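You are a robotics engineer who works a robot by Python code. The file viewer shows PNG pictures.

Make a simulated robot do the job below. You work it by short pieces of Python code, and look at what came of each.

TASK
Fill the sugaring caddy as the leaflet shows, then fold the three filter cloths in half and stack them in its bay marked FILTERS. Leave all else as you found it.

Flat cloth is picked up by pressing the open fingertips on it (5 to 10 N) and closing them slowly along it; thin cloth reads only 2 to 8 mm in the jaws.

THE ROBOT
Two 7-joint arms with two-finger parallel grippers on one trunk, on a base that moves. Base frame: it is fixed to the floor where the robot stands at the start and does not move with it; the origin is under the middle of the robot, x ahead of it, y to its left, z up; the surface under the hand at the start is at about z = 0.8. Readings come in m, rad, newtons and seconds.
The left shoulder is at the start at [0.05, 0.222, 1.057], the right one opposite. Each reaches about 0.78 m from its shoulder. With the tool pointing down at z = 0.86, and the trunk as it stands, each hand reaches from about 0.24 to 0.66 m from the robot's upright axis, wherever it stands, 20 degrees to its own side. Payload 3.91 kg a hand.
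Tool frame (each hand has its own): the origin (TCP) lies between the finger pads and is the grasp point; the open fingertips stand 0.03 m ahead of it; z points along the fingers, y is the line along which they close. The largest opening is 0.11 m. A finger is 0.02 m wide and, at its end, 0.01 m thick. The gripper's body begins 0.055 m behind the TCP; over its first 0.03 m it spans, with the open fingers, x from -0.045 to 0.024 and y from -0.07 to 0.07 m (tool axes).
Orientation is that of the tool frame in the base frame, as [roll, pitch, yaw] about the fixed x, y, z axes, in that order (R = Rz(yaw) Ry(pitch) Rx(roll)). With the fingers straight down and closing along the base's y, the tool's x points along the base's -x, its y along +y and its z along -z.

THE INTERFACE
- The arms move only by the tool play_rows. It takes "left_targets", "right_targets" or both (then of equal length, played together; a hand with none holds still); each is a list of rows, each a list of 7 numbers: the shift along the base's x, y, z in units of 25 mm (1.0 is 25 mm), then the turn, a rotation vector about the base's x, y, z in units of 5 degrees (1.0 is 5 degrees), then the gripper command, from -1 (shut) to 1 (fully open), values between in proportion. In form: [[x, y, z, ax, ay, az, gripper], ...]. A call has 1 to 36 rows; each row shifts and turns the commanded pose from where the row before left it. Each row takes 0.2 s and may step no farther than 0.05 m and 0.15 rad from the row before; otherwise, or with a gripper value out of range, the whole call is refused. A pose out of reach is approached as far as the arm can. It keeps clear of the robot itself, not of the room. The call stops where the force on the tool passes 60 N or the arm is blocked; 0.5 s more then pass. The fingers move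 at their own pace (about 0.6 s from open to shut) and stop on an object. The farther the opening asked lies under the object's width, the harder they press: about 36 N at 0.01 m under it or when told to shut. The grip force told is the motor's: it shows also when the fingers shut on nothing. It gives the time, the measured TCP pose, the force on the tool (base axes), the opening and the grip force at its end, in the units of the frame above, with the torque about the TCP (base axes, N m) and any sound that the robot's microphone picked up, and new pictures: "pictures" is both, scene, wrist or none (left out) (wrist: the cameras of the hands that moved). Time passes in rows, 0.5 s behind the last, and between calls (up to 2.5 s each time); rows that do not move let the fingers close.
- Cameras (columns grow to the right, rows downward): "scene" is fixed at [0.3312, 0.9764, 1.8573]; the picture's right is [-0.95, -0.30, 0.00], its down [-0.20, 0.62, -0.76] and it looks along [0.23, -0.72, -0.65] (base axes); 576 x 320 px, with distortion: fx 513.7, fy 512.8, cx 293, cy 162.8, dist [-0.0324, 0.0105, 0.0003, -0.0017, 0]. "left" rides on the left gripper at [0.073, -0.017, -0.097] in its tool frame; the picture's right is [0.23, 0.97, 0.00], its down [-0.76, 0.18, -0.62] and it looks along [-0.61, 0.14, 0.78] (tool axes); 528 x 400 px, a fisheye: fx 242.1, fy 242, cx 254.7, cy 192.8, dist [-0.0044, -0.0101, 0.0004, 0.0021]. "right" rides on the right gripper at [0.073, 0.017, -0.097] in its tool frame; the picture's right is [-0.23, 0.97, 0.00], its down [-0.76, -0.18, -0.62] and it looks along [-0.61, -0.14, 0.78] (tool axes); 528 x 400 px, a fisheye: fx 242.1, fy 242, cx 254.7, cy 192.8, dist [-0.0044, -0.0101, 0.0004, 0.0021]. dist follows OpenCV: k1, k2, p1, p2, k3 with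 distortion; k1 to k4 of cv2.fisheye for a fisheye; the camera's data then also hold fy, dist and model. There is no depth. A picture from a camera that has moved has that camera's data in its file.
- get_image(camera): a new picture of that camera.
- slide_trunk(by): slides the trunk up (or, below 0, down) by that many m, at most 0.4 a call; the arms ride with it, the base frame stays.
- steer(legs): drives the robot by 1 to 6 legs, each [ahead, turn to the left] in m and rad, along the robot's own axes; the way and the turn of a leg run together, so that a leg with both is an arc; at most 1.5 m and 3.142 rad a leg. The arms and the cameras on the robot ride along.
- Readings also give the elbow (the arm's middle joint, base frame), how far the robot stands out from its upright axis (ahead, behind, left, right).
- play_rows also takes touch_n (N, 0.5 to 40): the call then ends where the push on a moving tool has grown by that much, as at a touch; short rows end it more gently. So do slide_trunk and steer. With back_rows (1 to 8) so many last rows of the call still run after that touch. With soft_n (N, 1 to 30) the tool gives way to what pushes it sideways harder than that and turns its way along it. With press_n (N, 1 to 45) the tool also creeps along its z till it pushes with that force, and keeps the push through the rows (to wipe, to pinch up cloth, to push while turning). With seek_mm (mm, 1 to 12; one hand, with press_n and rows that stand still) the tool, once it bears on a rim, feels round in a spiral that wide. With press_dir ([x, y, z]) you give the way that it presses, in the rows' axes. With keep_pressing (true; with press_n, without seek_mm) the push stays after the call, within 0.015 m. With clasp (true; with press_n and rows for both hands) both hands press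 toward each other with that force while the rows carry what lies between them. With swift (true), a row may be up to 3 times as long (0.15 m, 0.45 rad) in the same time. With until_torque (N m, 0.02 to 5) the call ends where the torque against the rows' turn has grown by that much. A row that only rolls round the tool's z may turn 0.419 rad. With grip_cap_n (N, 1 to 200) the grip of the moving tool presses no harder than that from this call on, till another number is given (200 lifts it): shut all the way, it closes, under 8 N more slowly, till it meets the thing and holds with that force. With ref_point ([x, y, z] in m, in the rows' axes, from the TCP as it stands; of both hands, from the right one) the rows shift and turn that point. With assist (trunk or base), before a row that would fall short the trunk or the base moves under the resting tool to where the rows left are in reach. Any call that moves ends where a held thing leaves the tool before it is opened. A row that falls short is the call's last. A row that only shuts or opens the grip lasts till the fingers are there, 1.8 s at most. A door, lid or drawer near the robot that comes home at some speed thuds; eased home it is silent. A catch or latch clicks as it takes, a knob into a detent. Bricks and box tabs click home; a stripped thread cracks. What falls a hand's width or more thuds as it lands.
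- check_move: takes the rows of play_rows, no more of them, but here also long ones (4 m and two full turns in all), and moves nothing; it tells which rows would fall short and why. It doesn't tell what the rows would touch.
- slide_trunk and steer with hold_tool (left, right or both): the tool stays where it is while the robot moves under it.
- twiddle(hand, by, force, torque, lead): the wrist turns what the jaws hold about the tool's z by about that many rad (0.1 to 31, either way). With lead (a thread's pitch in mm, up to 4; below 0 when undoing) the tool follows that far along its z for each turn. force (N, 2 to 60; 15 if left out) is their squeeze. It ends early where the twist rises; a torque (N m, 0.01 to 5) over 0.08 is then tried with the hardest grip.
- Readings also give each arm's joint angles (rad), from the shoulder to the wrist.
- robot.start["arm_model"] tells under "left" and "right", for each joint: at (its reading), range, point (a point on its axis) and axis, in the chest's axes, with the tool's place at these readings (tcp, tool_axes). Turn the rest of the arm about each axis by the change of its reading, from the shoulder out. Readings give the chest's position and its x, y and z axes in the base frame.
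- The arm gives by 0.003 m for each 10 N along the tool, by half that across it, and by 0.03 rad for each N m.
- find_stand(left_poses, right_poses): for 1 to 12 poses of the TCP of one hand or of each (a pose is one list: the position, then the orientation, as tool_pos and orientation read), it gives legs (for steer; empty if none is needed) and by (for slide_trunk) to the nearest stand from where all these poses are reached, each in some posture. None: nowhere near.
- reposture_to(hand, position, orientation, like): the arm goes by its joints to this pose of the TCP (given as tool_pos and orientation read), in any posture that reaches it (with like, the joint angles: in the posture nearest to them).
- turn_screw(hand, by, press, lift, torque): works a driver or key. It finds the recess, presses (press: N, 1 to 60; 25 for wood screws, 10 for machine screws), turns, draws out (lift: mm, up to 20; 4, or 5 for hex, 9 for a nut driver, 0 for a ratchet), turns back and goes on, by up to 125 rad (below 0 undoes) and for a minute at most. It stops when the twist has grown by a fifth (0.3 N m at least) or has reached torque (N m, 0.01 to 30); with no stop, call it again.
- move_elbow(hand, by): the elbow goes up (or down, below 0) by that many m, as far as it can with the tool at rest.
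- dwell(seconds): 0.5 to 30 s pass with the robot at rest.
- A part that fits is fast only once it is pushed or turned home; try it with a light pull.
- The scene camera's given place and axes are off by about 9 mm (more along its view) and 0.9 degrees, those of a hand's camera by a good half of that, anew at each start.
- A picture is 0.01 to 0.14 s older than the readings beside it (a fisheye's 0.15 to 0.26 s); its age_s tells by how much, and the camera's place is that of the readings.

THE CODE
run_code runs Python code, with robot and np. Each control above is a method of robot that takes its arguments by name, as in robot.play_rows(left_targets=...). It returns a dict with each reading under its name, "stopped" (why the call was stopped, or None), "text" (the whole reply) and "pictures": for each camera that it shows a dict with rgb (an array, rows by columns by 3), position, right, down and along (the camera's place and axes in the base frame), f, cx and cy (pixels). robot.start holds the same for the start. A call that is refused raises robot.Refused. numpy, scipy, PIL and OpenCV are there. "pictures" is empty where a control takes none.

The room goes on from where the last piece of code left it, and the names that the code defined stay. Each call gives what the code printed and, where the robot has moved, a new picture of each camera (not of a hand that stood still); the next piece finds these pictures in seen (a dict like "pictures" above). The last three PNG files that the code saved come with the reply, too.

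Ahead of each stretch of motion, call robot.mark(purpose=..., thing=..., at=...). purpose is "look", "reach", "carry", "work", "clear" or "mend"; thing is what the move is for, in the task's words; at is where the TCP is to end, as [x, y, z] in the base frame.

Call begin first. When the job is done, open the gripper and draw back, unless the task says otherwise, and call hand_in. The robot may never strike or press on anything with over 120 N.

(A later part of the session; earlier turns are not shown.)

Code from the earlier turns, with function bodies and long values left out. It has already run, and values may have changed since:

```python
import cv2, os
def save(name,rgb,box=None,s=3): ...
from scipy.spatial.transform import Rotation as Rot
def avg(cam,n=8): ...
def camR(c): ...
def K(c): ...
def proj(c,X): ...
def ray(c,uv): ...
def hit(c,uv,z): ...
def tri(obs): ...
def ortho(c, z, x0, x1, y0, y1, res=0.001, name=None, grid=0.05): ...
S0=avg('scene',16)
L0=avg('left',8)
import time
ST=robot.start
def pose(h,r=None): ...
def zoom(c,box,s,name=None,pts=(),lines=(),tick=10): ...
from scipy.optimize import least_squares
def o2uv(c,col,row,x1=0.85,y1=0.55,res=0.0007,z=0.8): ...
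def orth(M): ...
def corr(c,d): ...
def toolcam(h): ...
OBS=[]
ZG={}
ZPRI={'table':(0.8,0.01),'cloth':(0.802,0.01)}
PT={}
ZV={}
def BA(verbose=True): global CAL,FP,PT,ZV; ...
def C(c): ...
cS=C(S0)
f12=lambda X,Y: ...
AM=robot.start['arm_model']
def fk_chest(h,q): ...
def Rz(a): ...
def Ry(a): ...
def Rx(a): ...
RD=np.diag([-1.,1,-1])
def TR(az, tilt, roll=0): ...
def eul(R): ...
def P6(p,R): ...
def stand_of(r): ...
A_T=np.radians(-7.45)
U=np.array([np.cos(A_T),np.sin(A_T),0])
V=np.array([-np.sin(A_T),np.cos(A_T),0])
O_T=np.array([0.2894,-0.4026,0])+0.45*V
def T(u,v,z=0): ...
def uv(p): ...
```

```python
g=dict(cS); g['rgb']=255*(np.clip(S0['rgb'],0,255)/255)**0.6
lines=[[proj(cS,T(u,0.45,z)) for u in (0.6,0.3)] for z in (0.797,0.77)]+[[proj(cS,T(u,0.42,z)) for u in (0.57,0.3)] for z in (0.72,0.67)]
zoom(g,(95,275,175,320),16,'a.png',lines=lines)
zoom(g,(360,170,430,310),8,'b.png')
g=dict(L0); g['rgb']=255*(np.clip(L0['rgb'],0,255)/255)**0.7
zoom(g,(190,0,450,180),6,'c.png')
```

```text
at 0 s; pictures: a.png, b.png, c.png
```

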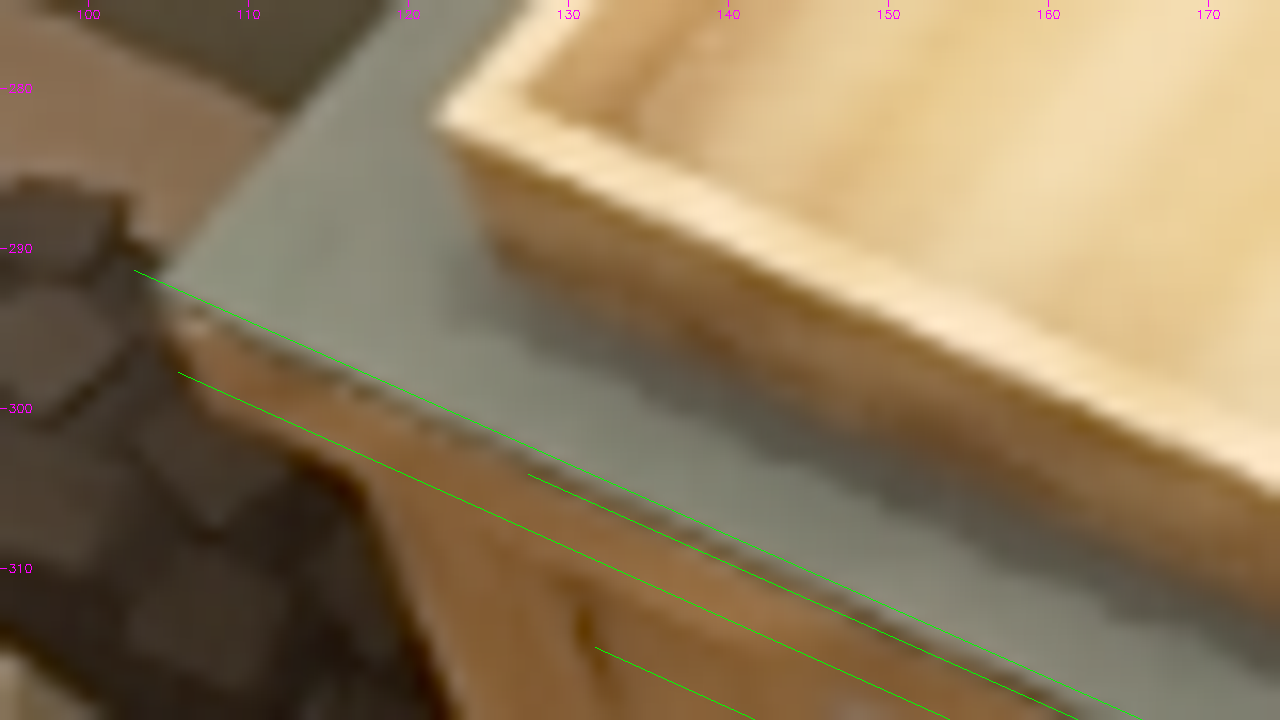

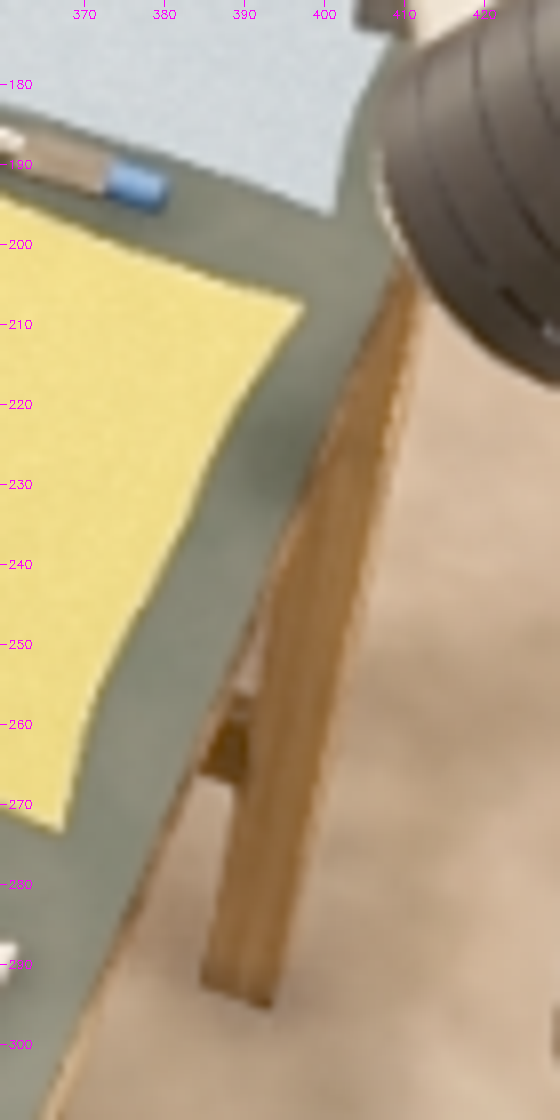

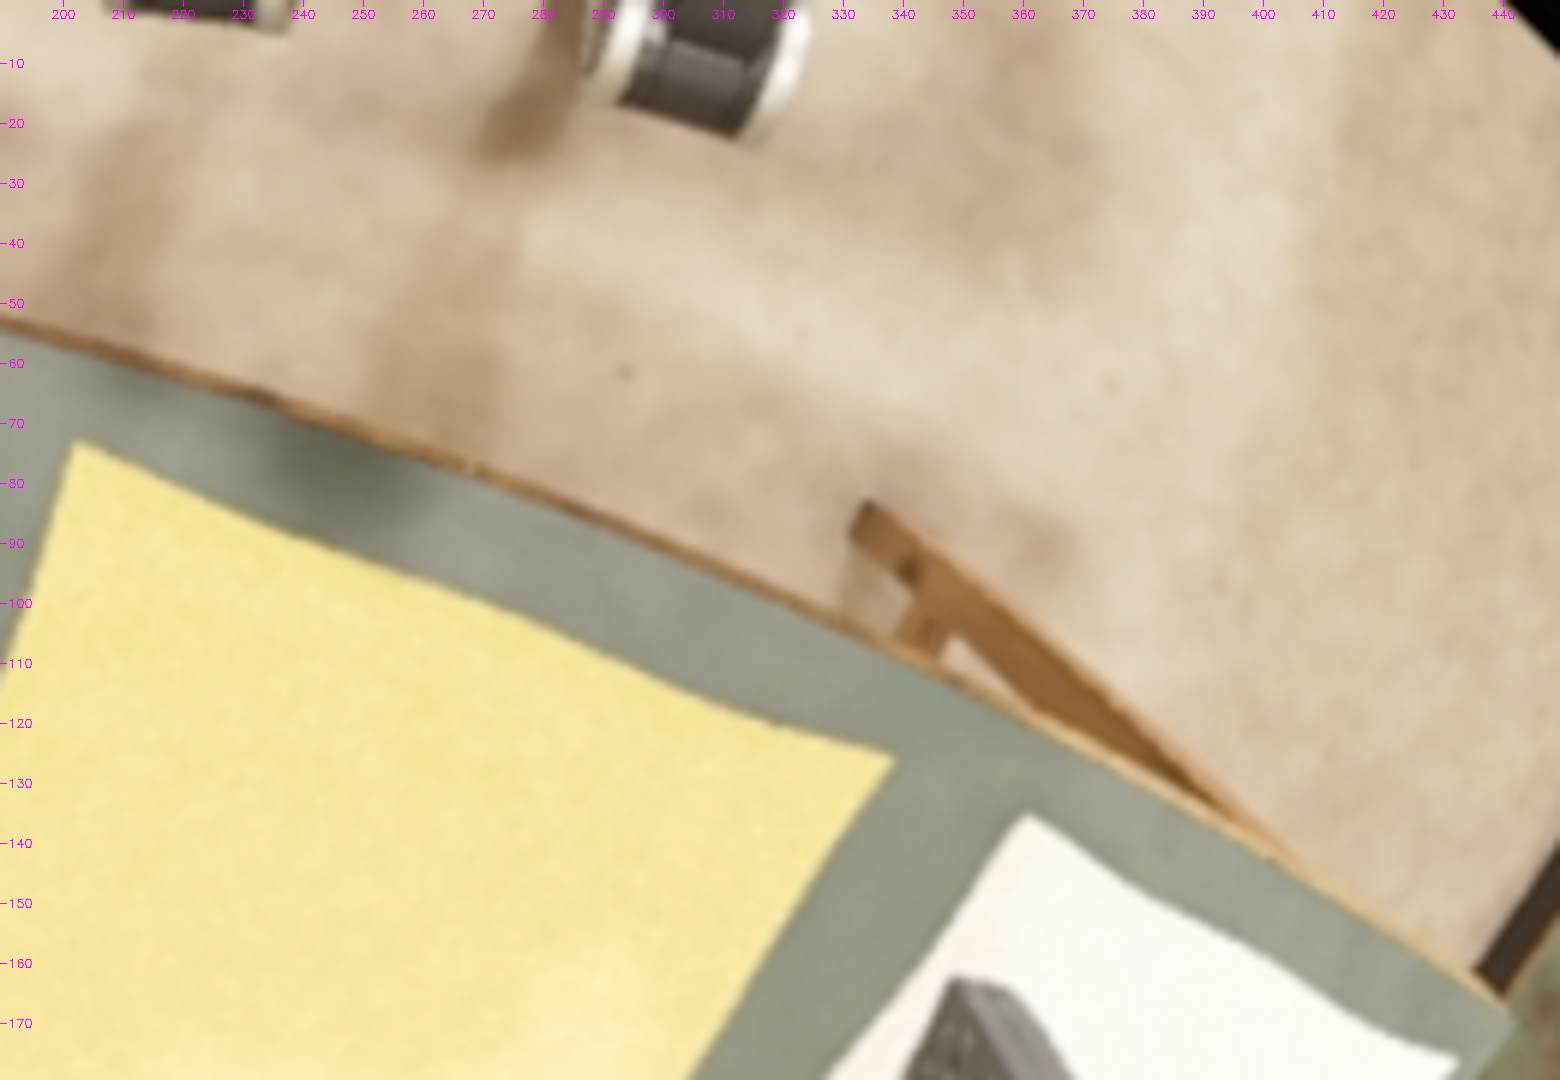

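```python
def rodr(a,t):
    Kx=np.array([[0,-a[2],a[1]],[a[2],0,-a[0]],[-a[1],a[0],0]]); return np.eye(3)+np.sin(t)*Kx+(1-np.cos(t))*Kx@Kx
_M={h:dict(ax=[np.array(a)/np.linalg.norm(a) for a in AM[h]['axis']],pt=np.array(AM[h]['point']),at=np.array(AM[h]['at']),tcp=np.array(AM[h]['tcp']),R=orth(np.array(AM[h]['tool_axes']).T),rg=np.array(AM[h]['range'])) for h in AM}
def fk_chest(h,q):
    m=_M[h]; R=np.eye(3); t=np.zeros(3); pts=[]; axs=[]
    for i in range(7):
        a=m['ax'][i]; p=m['pt'][i]
        pts.append(R@p+t); axs.append(R@a)
        Ri=rodr(a,q[i]-m['at'][i]); t=R@(p-Ri@p)+t; R=R@Ri
    return R@m['tcp']+t, R@m['R'], np.array(pts), np.array(axs)
def rv(R): return cv2.Rodrigues(np.ascontiguousarray(R))[0].ravel()
def tochest(st,p,R):
    Q=Rz(st[2]); return Q.T@(np.array(p)-np.array([st[0],st[1],st[3]])),Q.T@R
def ik(h,st,p,R,q0,it=60,ns=0.1):
    p,R=tochest(st,p,R); q=np.array(q0,float); rg=_M[h]['rg']; mid=rg.mean(1); half=(rg[:,1]-rg[:,0])/2
    for k in range(it):
        t,Rt,pts,axs=fk_chest(h,q); e=np.r_[p-t,0.3*rv(R@Rt.T)]
        J=np.r_[np.cross(axs,t-pts).T,0.3*axs.T]
        Ji=J.T@np.linalg.inv(J@J.T+1e-4*np.eye(6))
        s=(q-mid)/half
        dq=Ji@e+(np.eye(7)-Ji@J)@(-ns*(s**5*3+0.2*s))*(k<it-8)
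        dq*=min(1,0.3/max(np.abs(dq).max(),1e-9)); q=np.clip(q+dq,rg[:,0],rg[:,1])
    t,Rt,pts,axs=fk_chest(h,q); err=np.linalg.norm(np.r_[p-t,0.3*rv(R@Rt.T)])
    return q,err,pts
def slerp(R0,R1,s): return Rot.from_rotvec(rv(R1@R0.T)*s).as_matrix()@R0
def simpath(h,st,q,poses,show=True):
    t,R,_,_=fk_chest(h,q); Q=Rz(st[2]); p0=Q@t+np.array([st[0],st[1],st[3]]); R0=Q@R
    for name,p,R in poses:
        n=int(max(np.linalg.norm(np.array(p)-p0)/0.04,np.linalg.norm(rv(R@R0.T))/0.15))+1; worst=0
        for i in range(1,n+1):
            q,err,pts=ik(h,st,p0+(np.array(p)-p0)*i/n,slerp(R0,R,i/n),q,it=16); worst=max(worst,err)
        if show: print('%-10s err %.3f worst %.3f'%(name,err,worst),q.round(2),'elb',pts[3].round(2),'wr',pts[5].round(2),'d %.3f'%np.linalg.norm(pts[5]-pts[1]))
        p0,R0=np.array(p),R
    return q
qR=np.array(ST['right_joint angles']); qL=np.array(ST['left_joint angles'])
def spile_pose(c,az,tp,roll=180):
    R=TR(az,tp,roll); return np.array([c[0],c[1],0.806])-0.026*R[:,2],R
for st in [(0.18,0.02,25,1.0)]:
    print(st,uv(st))
    seq=[('tube',(0.712,-0.418,0.917),TR(-30,30)),('up',(0.712,-0.418,1.03),TR(-30,30)),('tubeH',(0.846,-0.088,0.97),TR(5,30)),
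     ('cup',(0.8,-0.386,0.912),TR(-22,30)),('up',(0.8,-0.386,1.02),TR(-22,30)),('cupH',(0.862,0.028,0.97),TR(15,30)),
     ('dark',(0.634,-0.354,0.872),TR(-25,30)),('darkH',(0.782,-0.05,0.88),TR(0,30)),('gold',(0.833,-0.315,0.872),TR(-15,30)),('goldH',(0.798,0.067,0.88),TR(10,30)),
     ('mid',(0.75,-0.15,0.95),TR(0,20,-45)),('S6',*spile_pose((0.856,-0.25),88,35)),('mid',(0.75,-0.15,0.95),TR(30,45,-80)),('ins',(0.70,0.08,0.88),TR(10,55,0))]
    simpath('right',st,qR,seq)
```

```text
(0.18, 0.02, 25, 1.0) [-0.1632712  -0.04515233]
tube       err 0.000 worst 0.000 [ 0.71  2.14 -0.85  1.85 -1.6   1.07 -2.2 ] elb [-0.04 -0.48  0.12] wr [ 0.24 -0.54  0.08] d 0.384
up         err 0.000 worst 0.000 [ 0.66  2.15 -0.5   1.67 -1.46  1.38 -2.36] elb [-0.03 -0.48  0.13] wr [ 0.24 -0.54  0.19] d 0.423
tubeH      err 0.000 worst 0.000 [-0.66  2.33  0.63  1.49 -1.36  1.07 -2.32] elb [ 0.19 -0.43  0.16] wr [ 0.47 -0.35  0.13] d 0.457
cup        err 0.000 worst 0.000 [ 0.22  1.96 -0.38  1.57 -1.55  1.04 -2.34] elb [ 0.05 -0.5   0.11] wr [ 0.33 -0.56  0.08] d 0.443
up         err 0.000 worst 0.000 [ 0.14  2.05 -0.1   1.4  -1.42  1.28 -2.49] elb [ 0.05 -0.49  0.14] wr [ 0.33 -0.56  0.18] d 0.474
cupH       err 0.000 worst 0.000 [-0.92  2.56  0.87  1.25 -1.31  1.08 -2.42] elb [ 0.26 -0.37  0.15] wr [ 0.53 -0.26  0.13] d 0.498
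dark       err 0.000 worst 0.000 [ 0.85  2.29 -1.06  2.29 -1.78  0.97 -1.96] elb [-0.08 -0.46  0.13] wr [ 0.19 -0.46  0.04] d 0.278
darkH      err 0.000 worst 0.000 [-0.72  2.36  0.56  1.84 -1.63  0.97 -1.77] elb [ 0.21 -0.43  0.15] wr [ 0.43 -0.28  0.04] d 0.387
gold       err 0.000 worst 0.000 [-0.25  1.97 -0.02  1.57 -1.58  0.92 -2.27] elb [ 0.1  -0.5   0.11] wr [ 0.38 -0.52  0.04] d 0.443
goldH      err 0.007 worst 0.007 [-0.99  2.57  0.85  1.58 -1.58  1.   -1.9 ] elb [ 0.27 -0.37  0.13] wr [ 0.49 -0.2   0.04] d 0.441
mid        err 0.000 worst 0.000 [-0.37  2.06  0.49  1.83 -1.39  1.31 -2.99] elb [ 0.12 -0.48  0.13] wr [ 0.39 -0.37  0.13] d 0.388
S6         err 0.032 worst 0.032 [-1.15  2.22  0.23  0.57  0.06  1.45 -1.89] elb [ 0.22 -0.46  0.06] wr [ 0.44 -0.64  0.01] d 0.573
mid        err 0.000 worst 0.000 [ 0.01  2.53 -0.37  2.08 -0.48  0.17  1.47] elb [ 0.07 -0.4   0.24] wr [ 0.31 -0.41  0.08] d 0.330
ins        err 0.003 worst 0.026 [-1.01  2.57  0.91  2.16  0.81 -1.33  2.03] elb [ 0.28 -0.37  0.13] wr [ 0.35 -0.13 -0.01] d 0.312
at 0 s; pictures: none, as the robot has not moved
```

```python
def probe(st,z=1.057):
    Q=Rz(st[2]); o=np.array([st[0],st[1],z]); ps={}
    for h,s in (('left',1),('right',-1)):
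        sh=o+Q@np.array([0.05,s*0.222,0]); ps[h]=[]
        for a in (0,60,110):
            az=st[2]+s*a; ps[h].append(P6(sh+0.745*Rz(az)[:,0],TR(az,90,90)))
    r=robot.find_stand(left_poses=ps['left'],right_poses=ps['right']); s=stand_of(r)
    print(st,'d=%.3f'%-uv(st)[0],None if s is None else np.round(s,3))
for st in [(0.15,0,0),(0.15,0,30),(0.15,-0.075,30),(0.15,-0.15,30),(0.15,-0.225,30),(0.225,0.225,30),(0.225,0.15,30),(0.225,0.15,0),(0.225,0.15,-15),(0.225,0.075,0),(0.225,0.075,-15),(0.225,0,0),(0.225,0,-15),(0.3,0,0),(0.3,0.15,-15),(-0.3,0,0)]:
    probe(st)
```

```text
(0.15, 0, 0) d=0.190 [ 0.149 -0.    -0.3    0.   ]
(0.15, 0, 30) d=0.190 None
(0.15, -0.075, 30) d=0.181 None
(0.15, -0.15, 30) d=0.171 None
(0.15, -0.225, 30) d=0.161 None
(0.225, 0.225, 30) d=0.145 None
(0.225, 0.15, 30) d=0.136 None
(0.225, 0.15, 0) d=0.136 None
(0.225, 0.15, -15) d=0.136 [  0.225   0.149 -15.4     0.   ]
(0.225, 0.075, 0) d=0.126 None
(0.225, 0.075, -15) d=0.126 None
(0.225, 0, 0) d=0.116 None
(0.225, 0, -15) d=0.116 None
(0.3, 0, 0) d=0.042 None
(0.3, 0.15, -15) d=0.061 None
(-0.3, 0, 0) d=0.637 [-0.301  0.002 -0.3    0.   ]
at 0 s; pictures: scene
```

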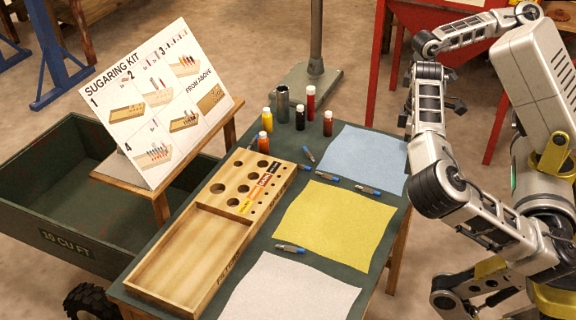

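```python
def probe(st,z=1.057):
    Q=Rz(st[2]); o=np.array([st[0],st[1],z]); ps={}
    for h,s in (('left',1),('right',-1)):
        sh=o+Q@np.array([0.05,s*0.222,0]); ps[h]=[]
        for a in (0,60,110):
            az=st[2]+s*a; ps[h].append(P6(sh+0.745*Rz(az)[:,0],TR(az,90,90)))
    r=robot.find_stand(left_poses=ps['left'],right_poses=ps['right']); s=stand_of(r)
    if s is None: return '.'
    return 'Y' if abs(s[0]-st[0])+abs(s[1]-st[1])<0.02 and abs(s[2]-st[2])<3 else 'o'
t0=time.time()
hs=(-45,-30,-15,0,15,30,45,60)
print(hs)
for x in (0.075,0.15,0.225):
    for y in (-0.15,-0.075,0,0.075,0.15,0.225):
        print(x,y,'d=%.3f'%-uv((x,y))[0],' '.join(probe((x,y,h)) for h in hs))
        if time.time()-t0>240: break
print(time.time()-t0)
```

```text
(-45, -30, -15, 0, 15, 30, 45, 60)
0.075 -0.15 d=0.245 . Y Y Y Y Y . Y
0.075 -0.075 d=0.255 . Y Y Y Y Y . Y
0.075 0 d=0.265 . Y Y Y Y Y . Y
0.075 0.075 d=0.275 . Y Y Y Y Y . Y
0.075 0.15 d=0.284 . Y Y Y Y Y . Y
0.075 0.225 d=0.294 . Y Y Y Y Y . Y
0.15 -0.15 d=0.171 . . . . . . . .
0.15 -0.075 d=0.181 . Y Y Y Y . . .
0.15 0 d=0.190 . Y Y Y Y . . .
0.15 0.075 d=0.200 . Y Y Y Y Y . Y
0.15 0.15 d=0.210 . Y Y Y Y Y . Y
0.15 0.225 d=0.220 . Y Y Y Y Y . Y
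0.225 -0.15 d=0.097 . . . . . . . .
0.225 -0.075 d=0.106 . . . . . . . .
0.225 0 d=0.116 . . . . . . . .
0.225 0.075 d=0.126 . . . . . . . .
0.225 0.15 d=0.136 . . Y . . . . .
0.225 0.225 d=0.145 . . . . . . . .
16.78354549407959
at 0 s; pictures: scene
```

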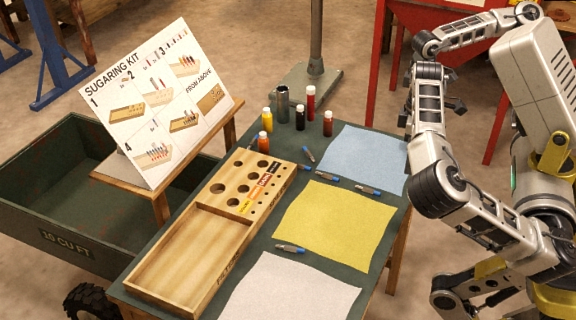

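```python
def show(r,hs=('left','right')):
    global ST
    ST=r
    print('t',r['time_s'],'stopped:',r['stopped'],'| base',r.get('robot x, y, heading'),'chest',r.get('chest position'))
    for h in hs:
        if h+'_tool_pos' in r:
            print(h,r[h+'_tool_pos'],np.round(np.degrees(r[h+'_orientation']),1),'F',r[h+'_wrist_force'],'M',r[h+'_moment'],'w',r[h+'_grip_width'],'gf',r[h+'_grip_force'],'q',r[h+'_joint angles'],'elb',r[h+'_elbow'])
    known=('time_s','left_','right_','trunk travel','robot x','stands out','chest ')
    ex=[l for l in r['text'].split('\n') if l and not l.startswith(known)]
    if ex: print('>>',ex)
    return r
robot.mark(purpose='reach',thing='red tube (leaflet step 2)',at=[0.712,-0.418,0.917])
r=show(robot.steer(legs=[[0.085,0],[0.069,0.349]]))
print(uv(r['robot x, y, heading']))
def av(cam,n=6):
    c=avg(cam,n); c['cam']=cam; return c
S1=av('scene');L1=av('left');R1=av('right')
save('a.png',R1['rgb'],None,3);save('b.png',L1['rgb'],None,3)
```

```text
t 2.5 stopped: None | base [0.1552, 0.0095, 0.344] chest [0.1517, 0.0123, 1.0565]
left [0.4714, 0.1332, 1.0926] [-1.799e+02  1.000e-01 -1.603e+02] F [-0.9, 0.2, 1.6] M [-0.14, -0.09, 0.01] w 0.1101 gf 0.1 q [2.203, 0.279, -1.538, 1.649, -0.944, 1.716, -1.712] elb [0.325, 0.376, 1.229]
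right [0.5924, -0.1468, 1.0089] [-180.     0.  -160.4] F [-1.2, 0.5, -0.8] M [-0.02, 0.03, 0.02] w 0.1101 gf 0.1 q [-0.297, 2.215, 0.489, 1.997, -0.963, 1.424, -2.506] elb [0.419, -0.375, 1.229]
[-0.18650041 -0.05877929]
at 3 s; pictures: scene, right, left, a.png, b.png
```

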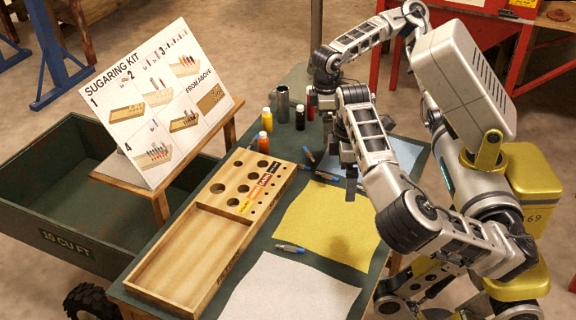

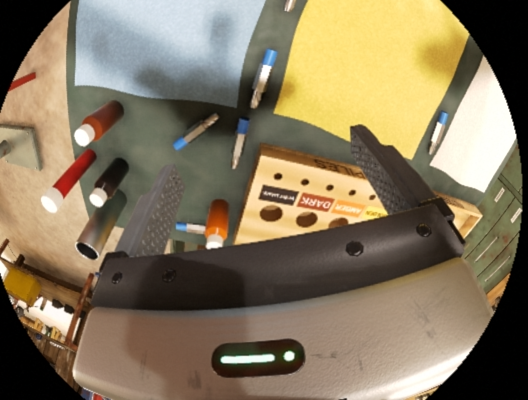

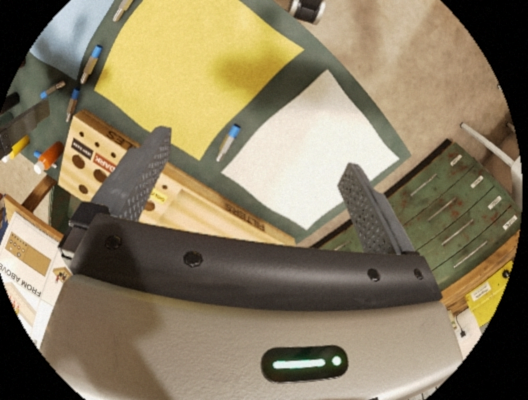

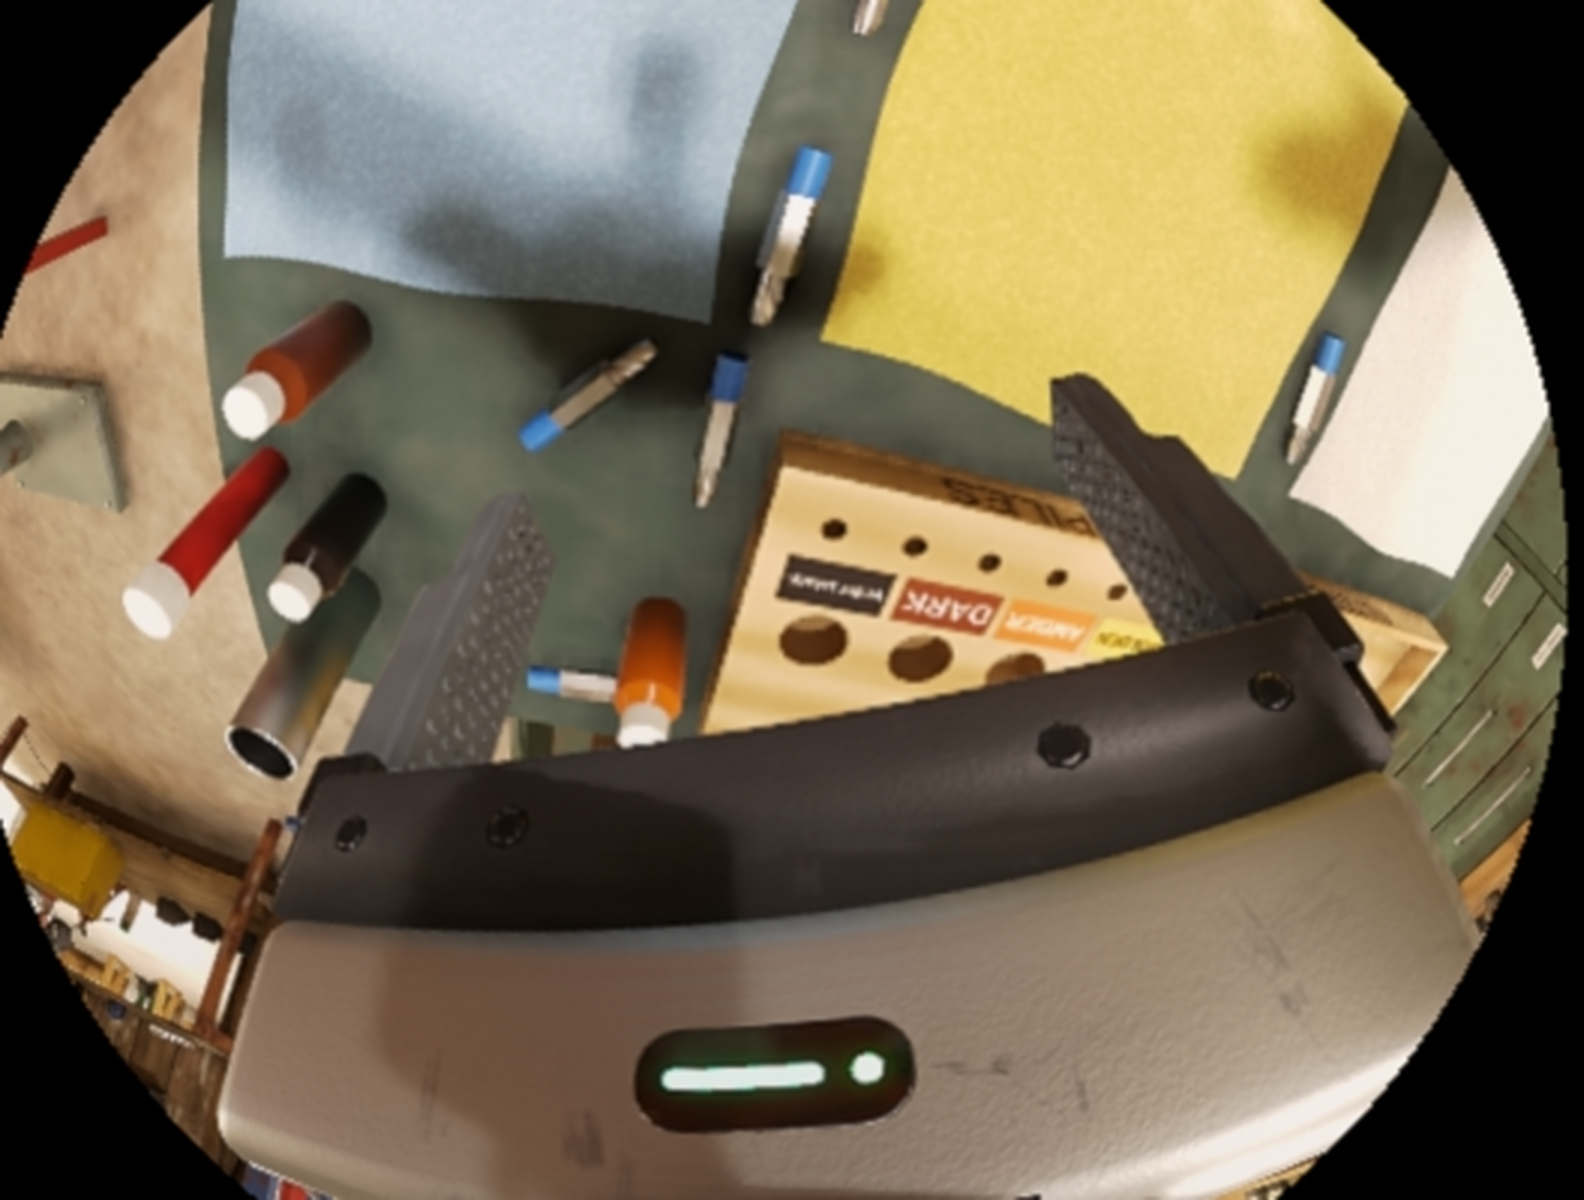

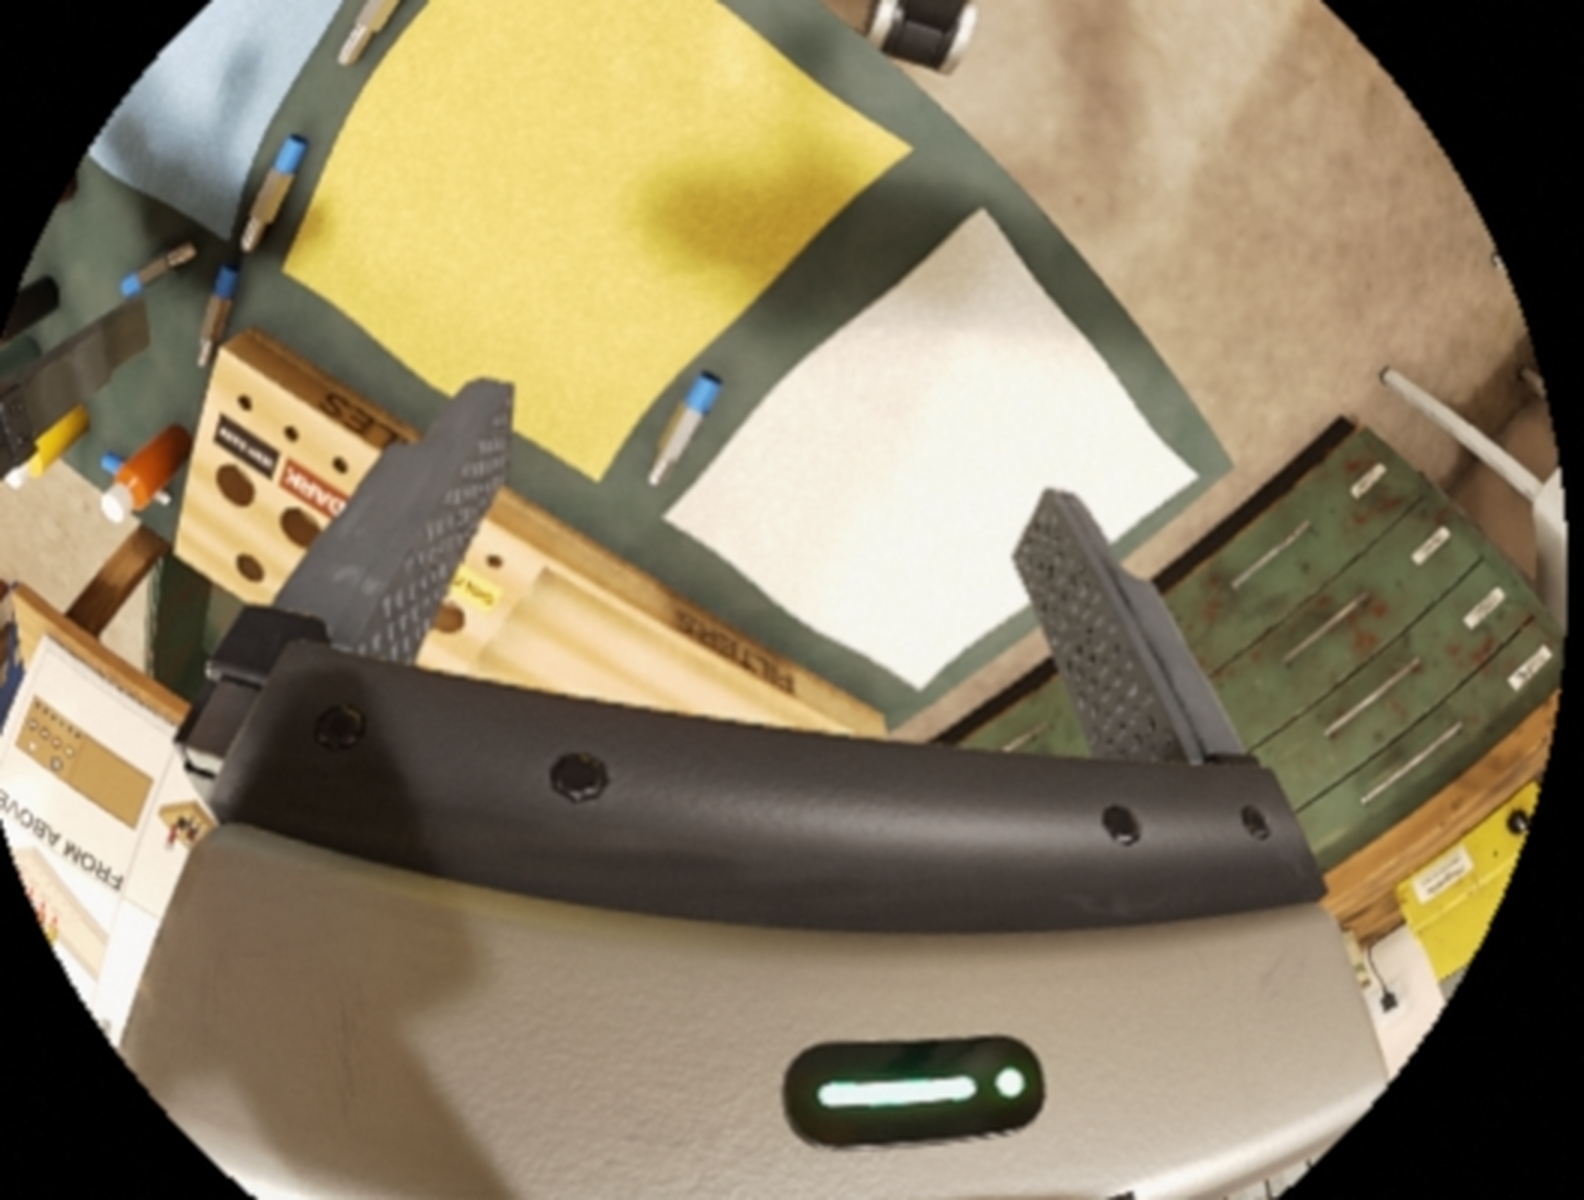

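```python
from scipy.ndimage import map_coordinates, gaussian_filter1d
def samp(c,X,ch=None):
    uvs=proj(c,X); im=c['rgb'] if ch is None else ch
    if im.ndim==3: im=im.mean(2)
    return map_coordinates(im,[uvs[...,1],uvs[...,0]],order=3,mode='nearest')
def fithole(c,ctr,r,z,it=3):
    ctr=np.array([ctr[0],ctr[1],z],float); an=np.linspace(0,2*np.pi,48,endpoint=False)
    for k in range(it):
        w=0.005 if k==0 else 0.003
        rs=np.linspace(max(r-w,0.001),r+w,41); D=np.stack([np.cos(an),np.sin(an),0*an],1)
        I=samp(c,ctr+D[:,None,:]*rs[None,:,None]); G=gaussian_filter1d(I,2,axis=1,order=1,mode='nearest')
        j=G.argmax(1); pts=ctr+D*rs[j][:,None]; ok=(j>1)&(j<39)
        s=least_squares(lambda x:(np.linalg.norm(pts[ok,:2]-x[:2],axis=1)-x[2])*1000,[ctr[0],ctr[1],r],loss='cauchy',f_scale=0.4,x_scale=0.001)
        ctr[:2]=s.x[:2]; r=s.x[2]
    return ctr,r,np.median(np.abs(s.fun)),ok.mean()
ZC=0.835
H0={'hcup':(0.8585,0.0335,.022),'htube':(0.8425,-0.083,.013),'hgold':(0.795,0.0725,.017),'hamber':(0.787,0.0135,.017),'hdark':(0.779,-0.045,.017),'hvdark':(0.7715,-0.1035,.017)}
for i,(cx_,cy_) in enumerate([(777,542),(856,553),(934,563),(1013,575),(1091,585),(1169,595)]): H0['s%d'%(i+1)]=(1.0-cy_*0.0005,0.48-cx_*0.0005,.005)
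ZPRI['caddy']=(0.835,0.01)
for k,v in H0.items():
    ZG[k]='caddy'; PT[k]=hit(cS,proj(cS,np.array([v[0],v[1],0.84])),ZC)
def addholes(c,names,sig=0.3,add=True):
    cc=C(c)
    for k in names:
        z=ZV.get('caddy',ZC)
        ctr,r,res,ok=fithole(cc,PT[k],H0[k][2],z)
        print(c['cam'],k,'d',((ctr-PT[k])[:2]*1000).round(1),'r %.1f res %.2f ok %.2f'%(r*1000,res,ok))
        if add and res<0.6: OBS.append((c,k,proj(cc,ctr),sig))
addholes(S0,list(H0))
addholes(R1,['s6','s5','s4','s3','hvdark','hdark'])
addholes(L1,['s6','s5','s4','s1','hvdark','htube'])
f3=lambda X,Y:np.array([X/3-0.5,Y/3-0.5])
for k,v in dict(bFR=(224,257),bFL=(711,323),yFR=(821,340),yFL=(1236,480),wFR=(1289,496),wFL=(1451,578)).items(): OBS.append((R1,k,f3(*v),0.6))
for k,v in dict(yFR=(282,271),yFL=(601,483),yNL=(913,149),wNR=(984,208),wFR=(662,517),wFL=(921,692),wNL=(1199,477)).items(): OBS.append((L1,k,f3(*v),0.6))
OBS+= [(R1,'tubeT',f3(147,616),0.7),(S0,'tubeT',np.array(f12(851,212)),0.6),(R1,'cupT',f3(259,751),0.6),(S0,'cupT',np.array(f12(511,222)),0.6),(R1,'darkT',f3(245,414),0.7),(S0,'darkT',np.array(f12(1062,508)),0.6),(R1,'vdarkT',f3(289,601),0.7),(S0,'vdarkT',np.array(f12(723,435)),0.6)]
BA()
for k,v in PT.items(): print(k,v.round(4),uv(v).round(4))
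```

```text
scene hcup d [-0.2  0.6] r 22.5 res 0.27 ok 1.00
scene htube d [-0.   0.3] r 13.4 res 0.33 ok 1.00
scene hgold d [-0.1  0.2] r 17.5 res 0.30 ok 1.00
scene hamber d [0.1 0.6] r 17.2 res 0.30 ok 1.00
scene hdark d [0.2 0.2] r 17.0 res 0.30 ok 1.00
scene hvdark d [0. 0.] r 17.5 res 0.17 ok 1.00
scene s1 d [-0.3  0.3] r 5.2 res 0.15 ok 1.00
scene s2 d [-0.4  0.4] r 5.3 res 0.27 ok 1.00
scene s3 d [-0.2  0.1] r 5.1 res 0.16 ok 1.00
scene s4 d [ 0.2 -0.2] r 5.4 res 0.08 ok 1.00
scene s5 d [0.1 0. ] r 5.7 res 0.16 ok 1.00
scene s6 d [-0.3  0.2] r 5.3 res 0.18 ok 1.00
right s6 d [-1.7  2.3] r 5.5 res 0.15 ok 1.00
right s5 d [-0.9  2.8] r 5.3 res 0.13 ok 1.00
right s4 d [-0.8  3.1] r 5.3 res 0.14 ok 1.00
right s3 d [-1.4  2.8] r 5.4 res 0.17 ok 1.00
right hvdark d [-1.2  2.3] r 17.5 res 0.17 ok 1.00
right hdark d [-0.7  2.7] r 17.5 res 0.17 ok 1.00
left s6 d [-0.5  1.8] r 5.2 res 0.15 ok 1.00
left s5 d [-0.3  2. ] r 5.0 res 0.16 ok 1.00
left s4 d [-0.1  2.4] r 5.2 res 0.22 ok 1.00
left s1 d [-0.5  2.2] r 4.8 res 0.15 ok 1.00
left hvdark d [-0.2  1.9] r 17.3 res 0.34 ok 1.00
left htube d [0.7 1.5] r 13.2 res 0.15 ok 1.00
cost 20.458489454377613 n 218
scene [1.6 2.4 5.7] [ 0.55  0.07 -0.35]
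left [-4.8  0.5  2.4] [ 0.26 -0.31 -0.64]
right [-5.4  1.9  1.5] [-0.08 -0.35 -0.44]
[0.0094 0.0299 0.0004] {'caddy': np.float64(0.836), 'cloth': np.float64(0.7988), 'table': np.float64(0.7972)}
fing [ 0.3 -0.3 -0.2 -0.1 -0.   0.3 -0.4  0.2 -0.  -0.2 -0.1 -0.7  0.1  0.4
 -0.   0.6]
bFL [ 0.6227 -0.1706  0.7988] [ 0.3004 -0.1768]
bFR [ 0.5868 -0.4218  0.799 ] [ 0.2974 -0.4304]
bNL [ 0.3533 -0.1281  0.7988] [ 0.0278 -0.1695]
bNR [ 0.3162 -0.3772  0.7988] [ 0.0233 -0.4213]
cupT [ 0.7993 -0.3866  0.9253] [ 0.5035 -0.368 ]
darkT [ 0.6322 -0.3516  0.8868] [ 0.3333 -0.3549]
hamber [0.7864 0.0119 0.836 ] [0.4391 0.0255]
hcup [0.8577 0.0322 0.836 ] [0.5071 0.0548]
hdark [ 0.7786 -0.0471  0.836 ] [ 0.439  -0.0341]
hgold [0.7942 0.0708 0.836 ] [0.4391 0.0849]
htube [ 0.8421 -0.0852  0.836 ] [ 0.5069 -0.0636]
hvdark [ 0.7709 -0.106   0.8359] [ 0.439  -0.0935]
s1 [0.7278 0.0895 0.8359] [0.3709 0.0948]
s2 [0.7222 0.0503 0.836 ] [0.3705 0.0552]
s3 [0.7173 0.011  0.836 ] [0.3707 0.0155]
s4 [ 0.7119 -0.0285  0.8361] [ 0.3704 -0.0243]
s5 [ 0.7069 -0.0678  0.8361] [ 0.3705 -0.0639]
s6 [ 0.7015 -0.1072  0.8359] [ 0.3703 -0.1037]
tNR [ 0.2889 -0.4027  0.7972] [-0.0005 -0.4501]
tubeT [ 0.7107 -0.4165  0.9269] [ 0.4196 -0.4091]
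vdarkT [ 0.7301 -0.3598  0.8853] [ 0.4315 -0.3504]
wFL [0.7042 0.429  0.7988] [0.3035 0.4284]
wFR [0.6658 0.1761 0.7987] [0.2982 0.1726]
wNL [0.4321 0.4699 0.7988] [0.0283 0.4336]
wNR [0.3964 0.2205 0.799 ] [0.0253 0.1817]
yFL [0.6631 0.1283 0.7986] [0.3017 0.1249]
yFR [ 0.6258 -0.122   0.7987] [ 0.2972 -0.1282]
yNL [0.3931 0.1712 0.7988] [0.0285 0.1324]
yNR [ 0.3558 -0.079   0.7988] [ 0.0238 -0.1205]
at 3 s; pictures: none, as the robot has not moved
```

```python
def sil(c,p,a,r,s):
    # silhouette points (2,len(s),3) and outward normals
    d=p-c['position']; d=d-a*(d@a); L=np.linalg.norm(d); d/=L; n=np.cross(a,d)
    r=np.broadcast_to(r,np.shape(s)); out=[];ns=[]
    for sg in(1,-1):
        k=(r/L)[:,None]; nn=sg*n*np.sqrt(1-k*k)-d*k
        out.append(p+np.outer(s,a)+r[:,None]*nn); ns.append(nn)
    return np.array(out),np.array(ns)
def edges(c,p,a,r,s,w=0.003):
    Pn,N=sil(c,p,a,r,s); o=np.linspace(-w,w,41)
    X=Pn[:,:,None,:]+N[:,:,None,:]*o[None,None,:,None]
    rgb=np.asarray(c['rgb'],float)
    G=np.sqrt(sum(gaussian_filter1d(samp(c,X,rgb[...,k]),1.5,axis=2,order=1,mode='nearest')**2 for k in range(3)))
    j=G.argmax(2); ok=(j>1)&(j<39)
    E=Pn+N*o[j][...,None]
    return proj(c,E),ok,G.max(2)
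def fitcyl(views,p,r,a=np.array([0,0,1.]),free_axis=False,fix_r=False,w=0.003,prior=0.01):
    p=np.array(p,float); p00=p.copy(); a=np.array(a,float); e1=np.cross(a,[0.3,0.9,0.1]); e1/=np.linalg.norm(e1); e2=np.cross(a,e1)
    for it in range(3):
        rays=[]
        for c,s in views:
            uvs,ok,g=edges(c,p,a,r,s,w if it==0 else w*0.7)
            rays+=[(c['position'],ray(c,uvs[i,j]),i,len(rays)) for i in(0,1) for j in range(len(s)) if ok[i,j]]
        O=np.array([x[0] for x in rays]); D=np.array([x[1] for x in rays]); sg=np.array([1-2*x[2] for x in rays])
        def un(x):
            aa=a+(x[3]*e1+x[4]*e2)*10*free_axis; return p+x[0]*e1+x[1]*e2,aa/np.linalg.norm(aa),(r if fix_r else r+x[2])
        def f(x):
            pp,aa,rr=un(x); n=np.cross(aa,D); n/=np.linalg.norm(n,axis=1)[:,None]
            dist=np.einsum('ij,ij->i',O-pp,n)*sg; L=np.linalg.norm(O-pp,axis=1)
            return np.r_[(dist-rr)/L*np.where(L>1,513,242),(pp-p00)/prior,x[2:]*30]
        s_=least_squares(f,np.zeros(5),loss='cauchy',f_scale=0.4,x_scale=0.001); p,a,r=un(s_.x)
    return p,r,a,np.median(np.abs(s_.fun[:len(D)])),len(D)
def cyl_lines(c,p,a,prof):
    L=[]; e1=np.cross(a,[0.3,0.9,0.1]); e1/=np.linalg.norm(e1); e2=np.cross(a,e1); an=np.linspace(0,2*np.pi,40)
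    for s0,s1,r in prof:
        Pn,_=sil(c,p,a,r,np.linspace(s0,s1,6)); L+=[proj(c,Pn[0]),proj(c,Pn[1])]
        for s in(s0,s1): L.append(proj(c,p+a*s+r*(np.outer(np.cos(an),e1)+np.outer(np.sin(an),e2))))
    return L
ZT=0.7972; Z=np.array([0,0,1.])
cS=C(S0); cR=C(R1); OB={}
for n,p,r,s,sr in (('tube',PT['tubeT'],0.0125,(0.015,0.09),(0.015,0.07)),('cup',PT['cupT'],0.0215,(0.02,0.11),(0.05,0.11)),('dark',PT['darkT'],0.0165,(0.01,0.055),(0.008,0.05)),('vdark',PT['vdarkT'],0.0165,(0.01,0.055),(0.008,0.05)),('amber',hit(cS,f12(275,758),0.887),0.0165,(0.03,0.058),(0.008,0.05))):
    p=np.array([p[0],p[1],ZT]); res=fitcyl([(cS,np.linspace(*s,12)),(cR,np.linspace(*sr,12))],p,r)
    print(n,res[0].round(4),'dia %.1f'%(res[1]*2000),res[3:]); OB[n]=res[0]
p=hit(cS,f12(318,466),0.887); p[2]=ZT; res=fitcyl([(cS,np.linspace(0.01,0.055,12))],p,0.0165); print('gold',p,res); OB['gold']=res[0]
PROF={'tube':[(0,0.107,0.0125),(0.107,0.13,0.0145)],'cup':[(0,0.13,0.0215)],'b':[(0,0.064,0.0165),(0.074,0.09,0.0125)]}
prof=lambda n:PROF.get(n,PROF['b'])
zoom(cR,(30,90,250,270),7,'a.png',lines=sum([cyl_lines(cR,OB[n],Z,prof(n)) for n in OB],[]))
zoom(cS,(250,75,345,160),12,'b.png',lines=sum([cyl_lines(cS,OB[n],Z,prof(n)) for n in OB],[]))
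```

```text
tube [ 0.7106 -0.4178  0.7972] dia 24.7 (np.float64(0.09883892774241163), 48)
cup [ 0.798  -0.3833  0.7972] dia 42.7 (np.float64(0.21704836907079075), 48)
dark [ 0.6332 -0.3533  0.7972] dia 30.9 (np.float64(0.09966591415819709), 48)
vdark [ 0.729  -0.3586  0.7972] dia 31.8 (np.float64(0.15847422790807755), 48)
amber [ 0.7973 -0.1873  0.7972] dia 32.7 (np.float64(0.2991041997279104), 48)
gold [ 0.83061172 -0.31210328  0.7972    ] (array([ 0.82901242, -0.31263397,  0.7972    ]), np.float64(0.01532426291001758), array([0., 0., 1.]), np.float64(0.09307741973632744), 24)
at 3 s; pictures: a.png, b.png
```

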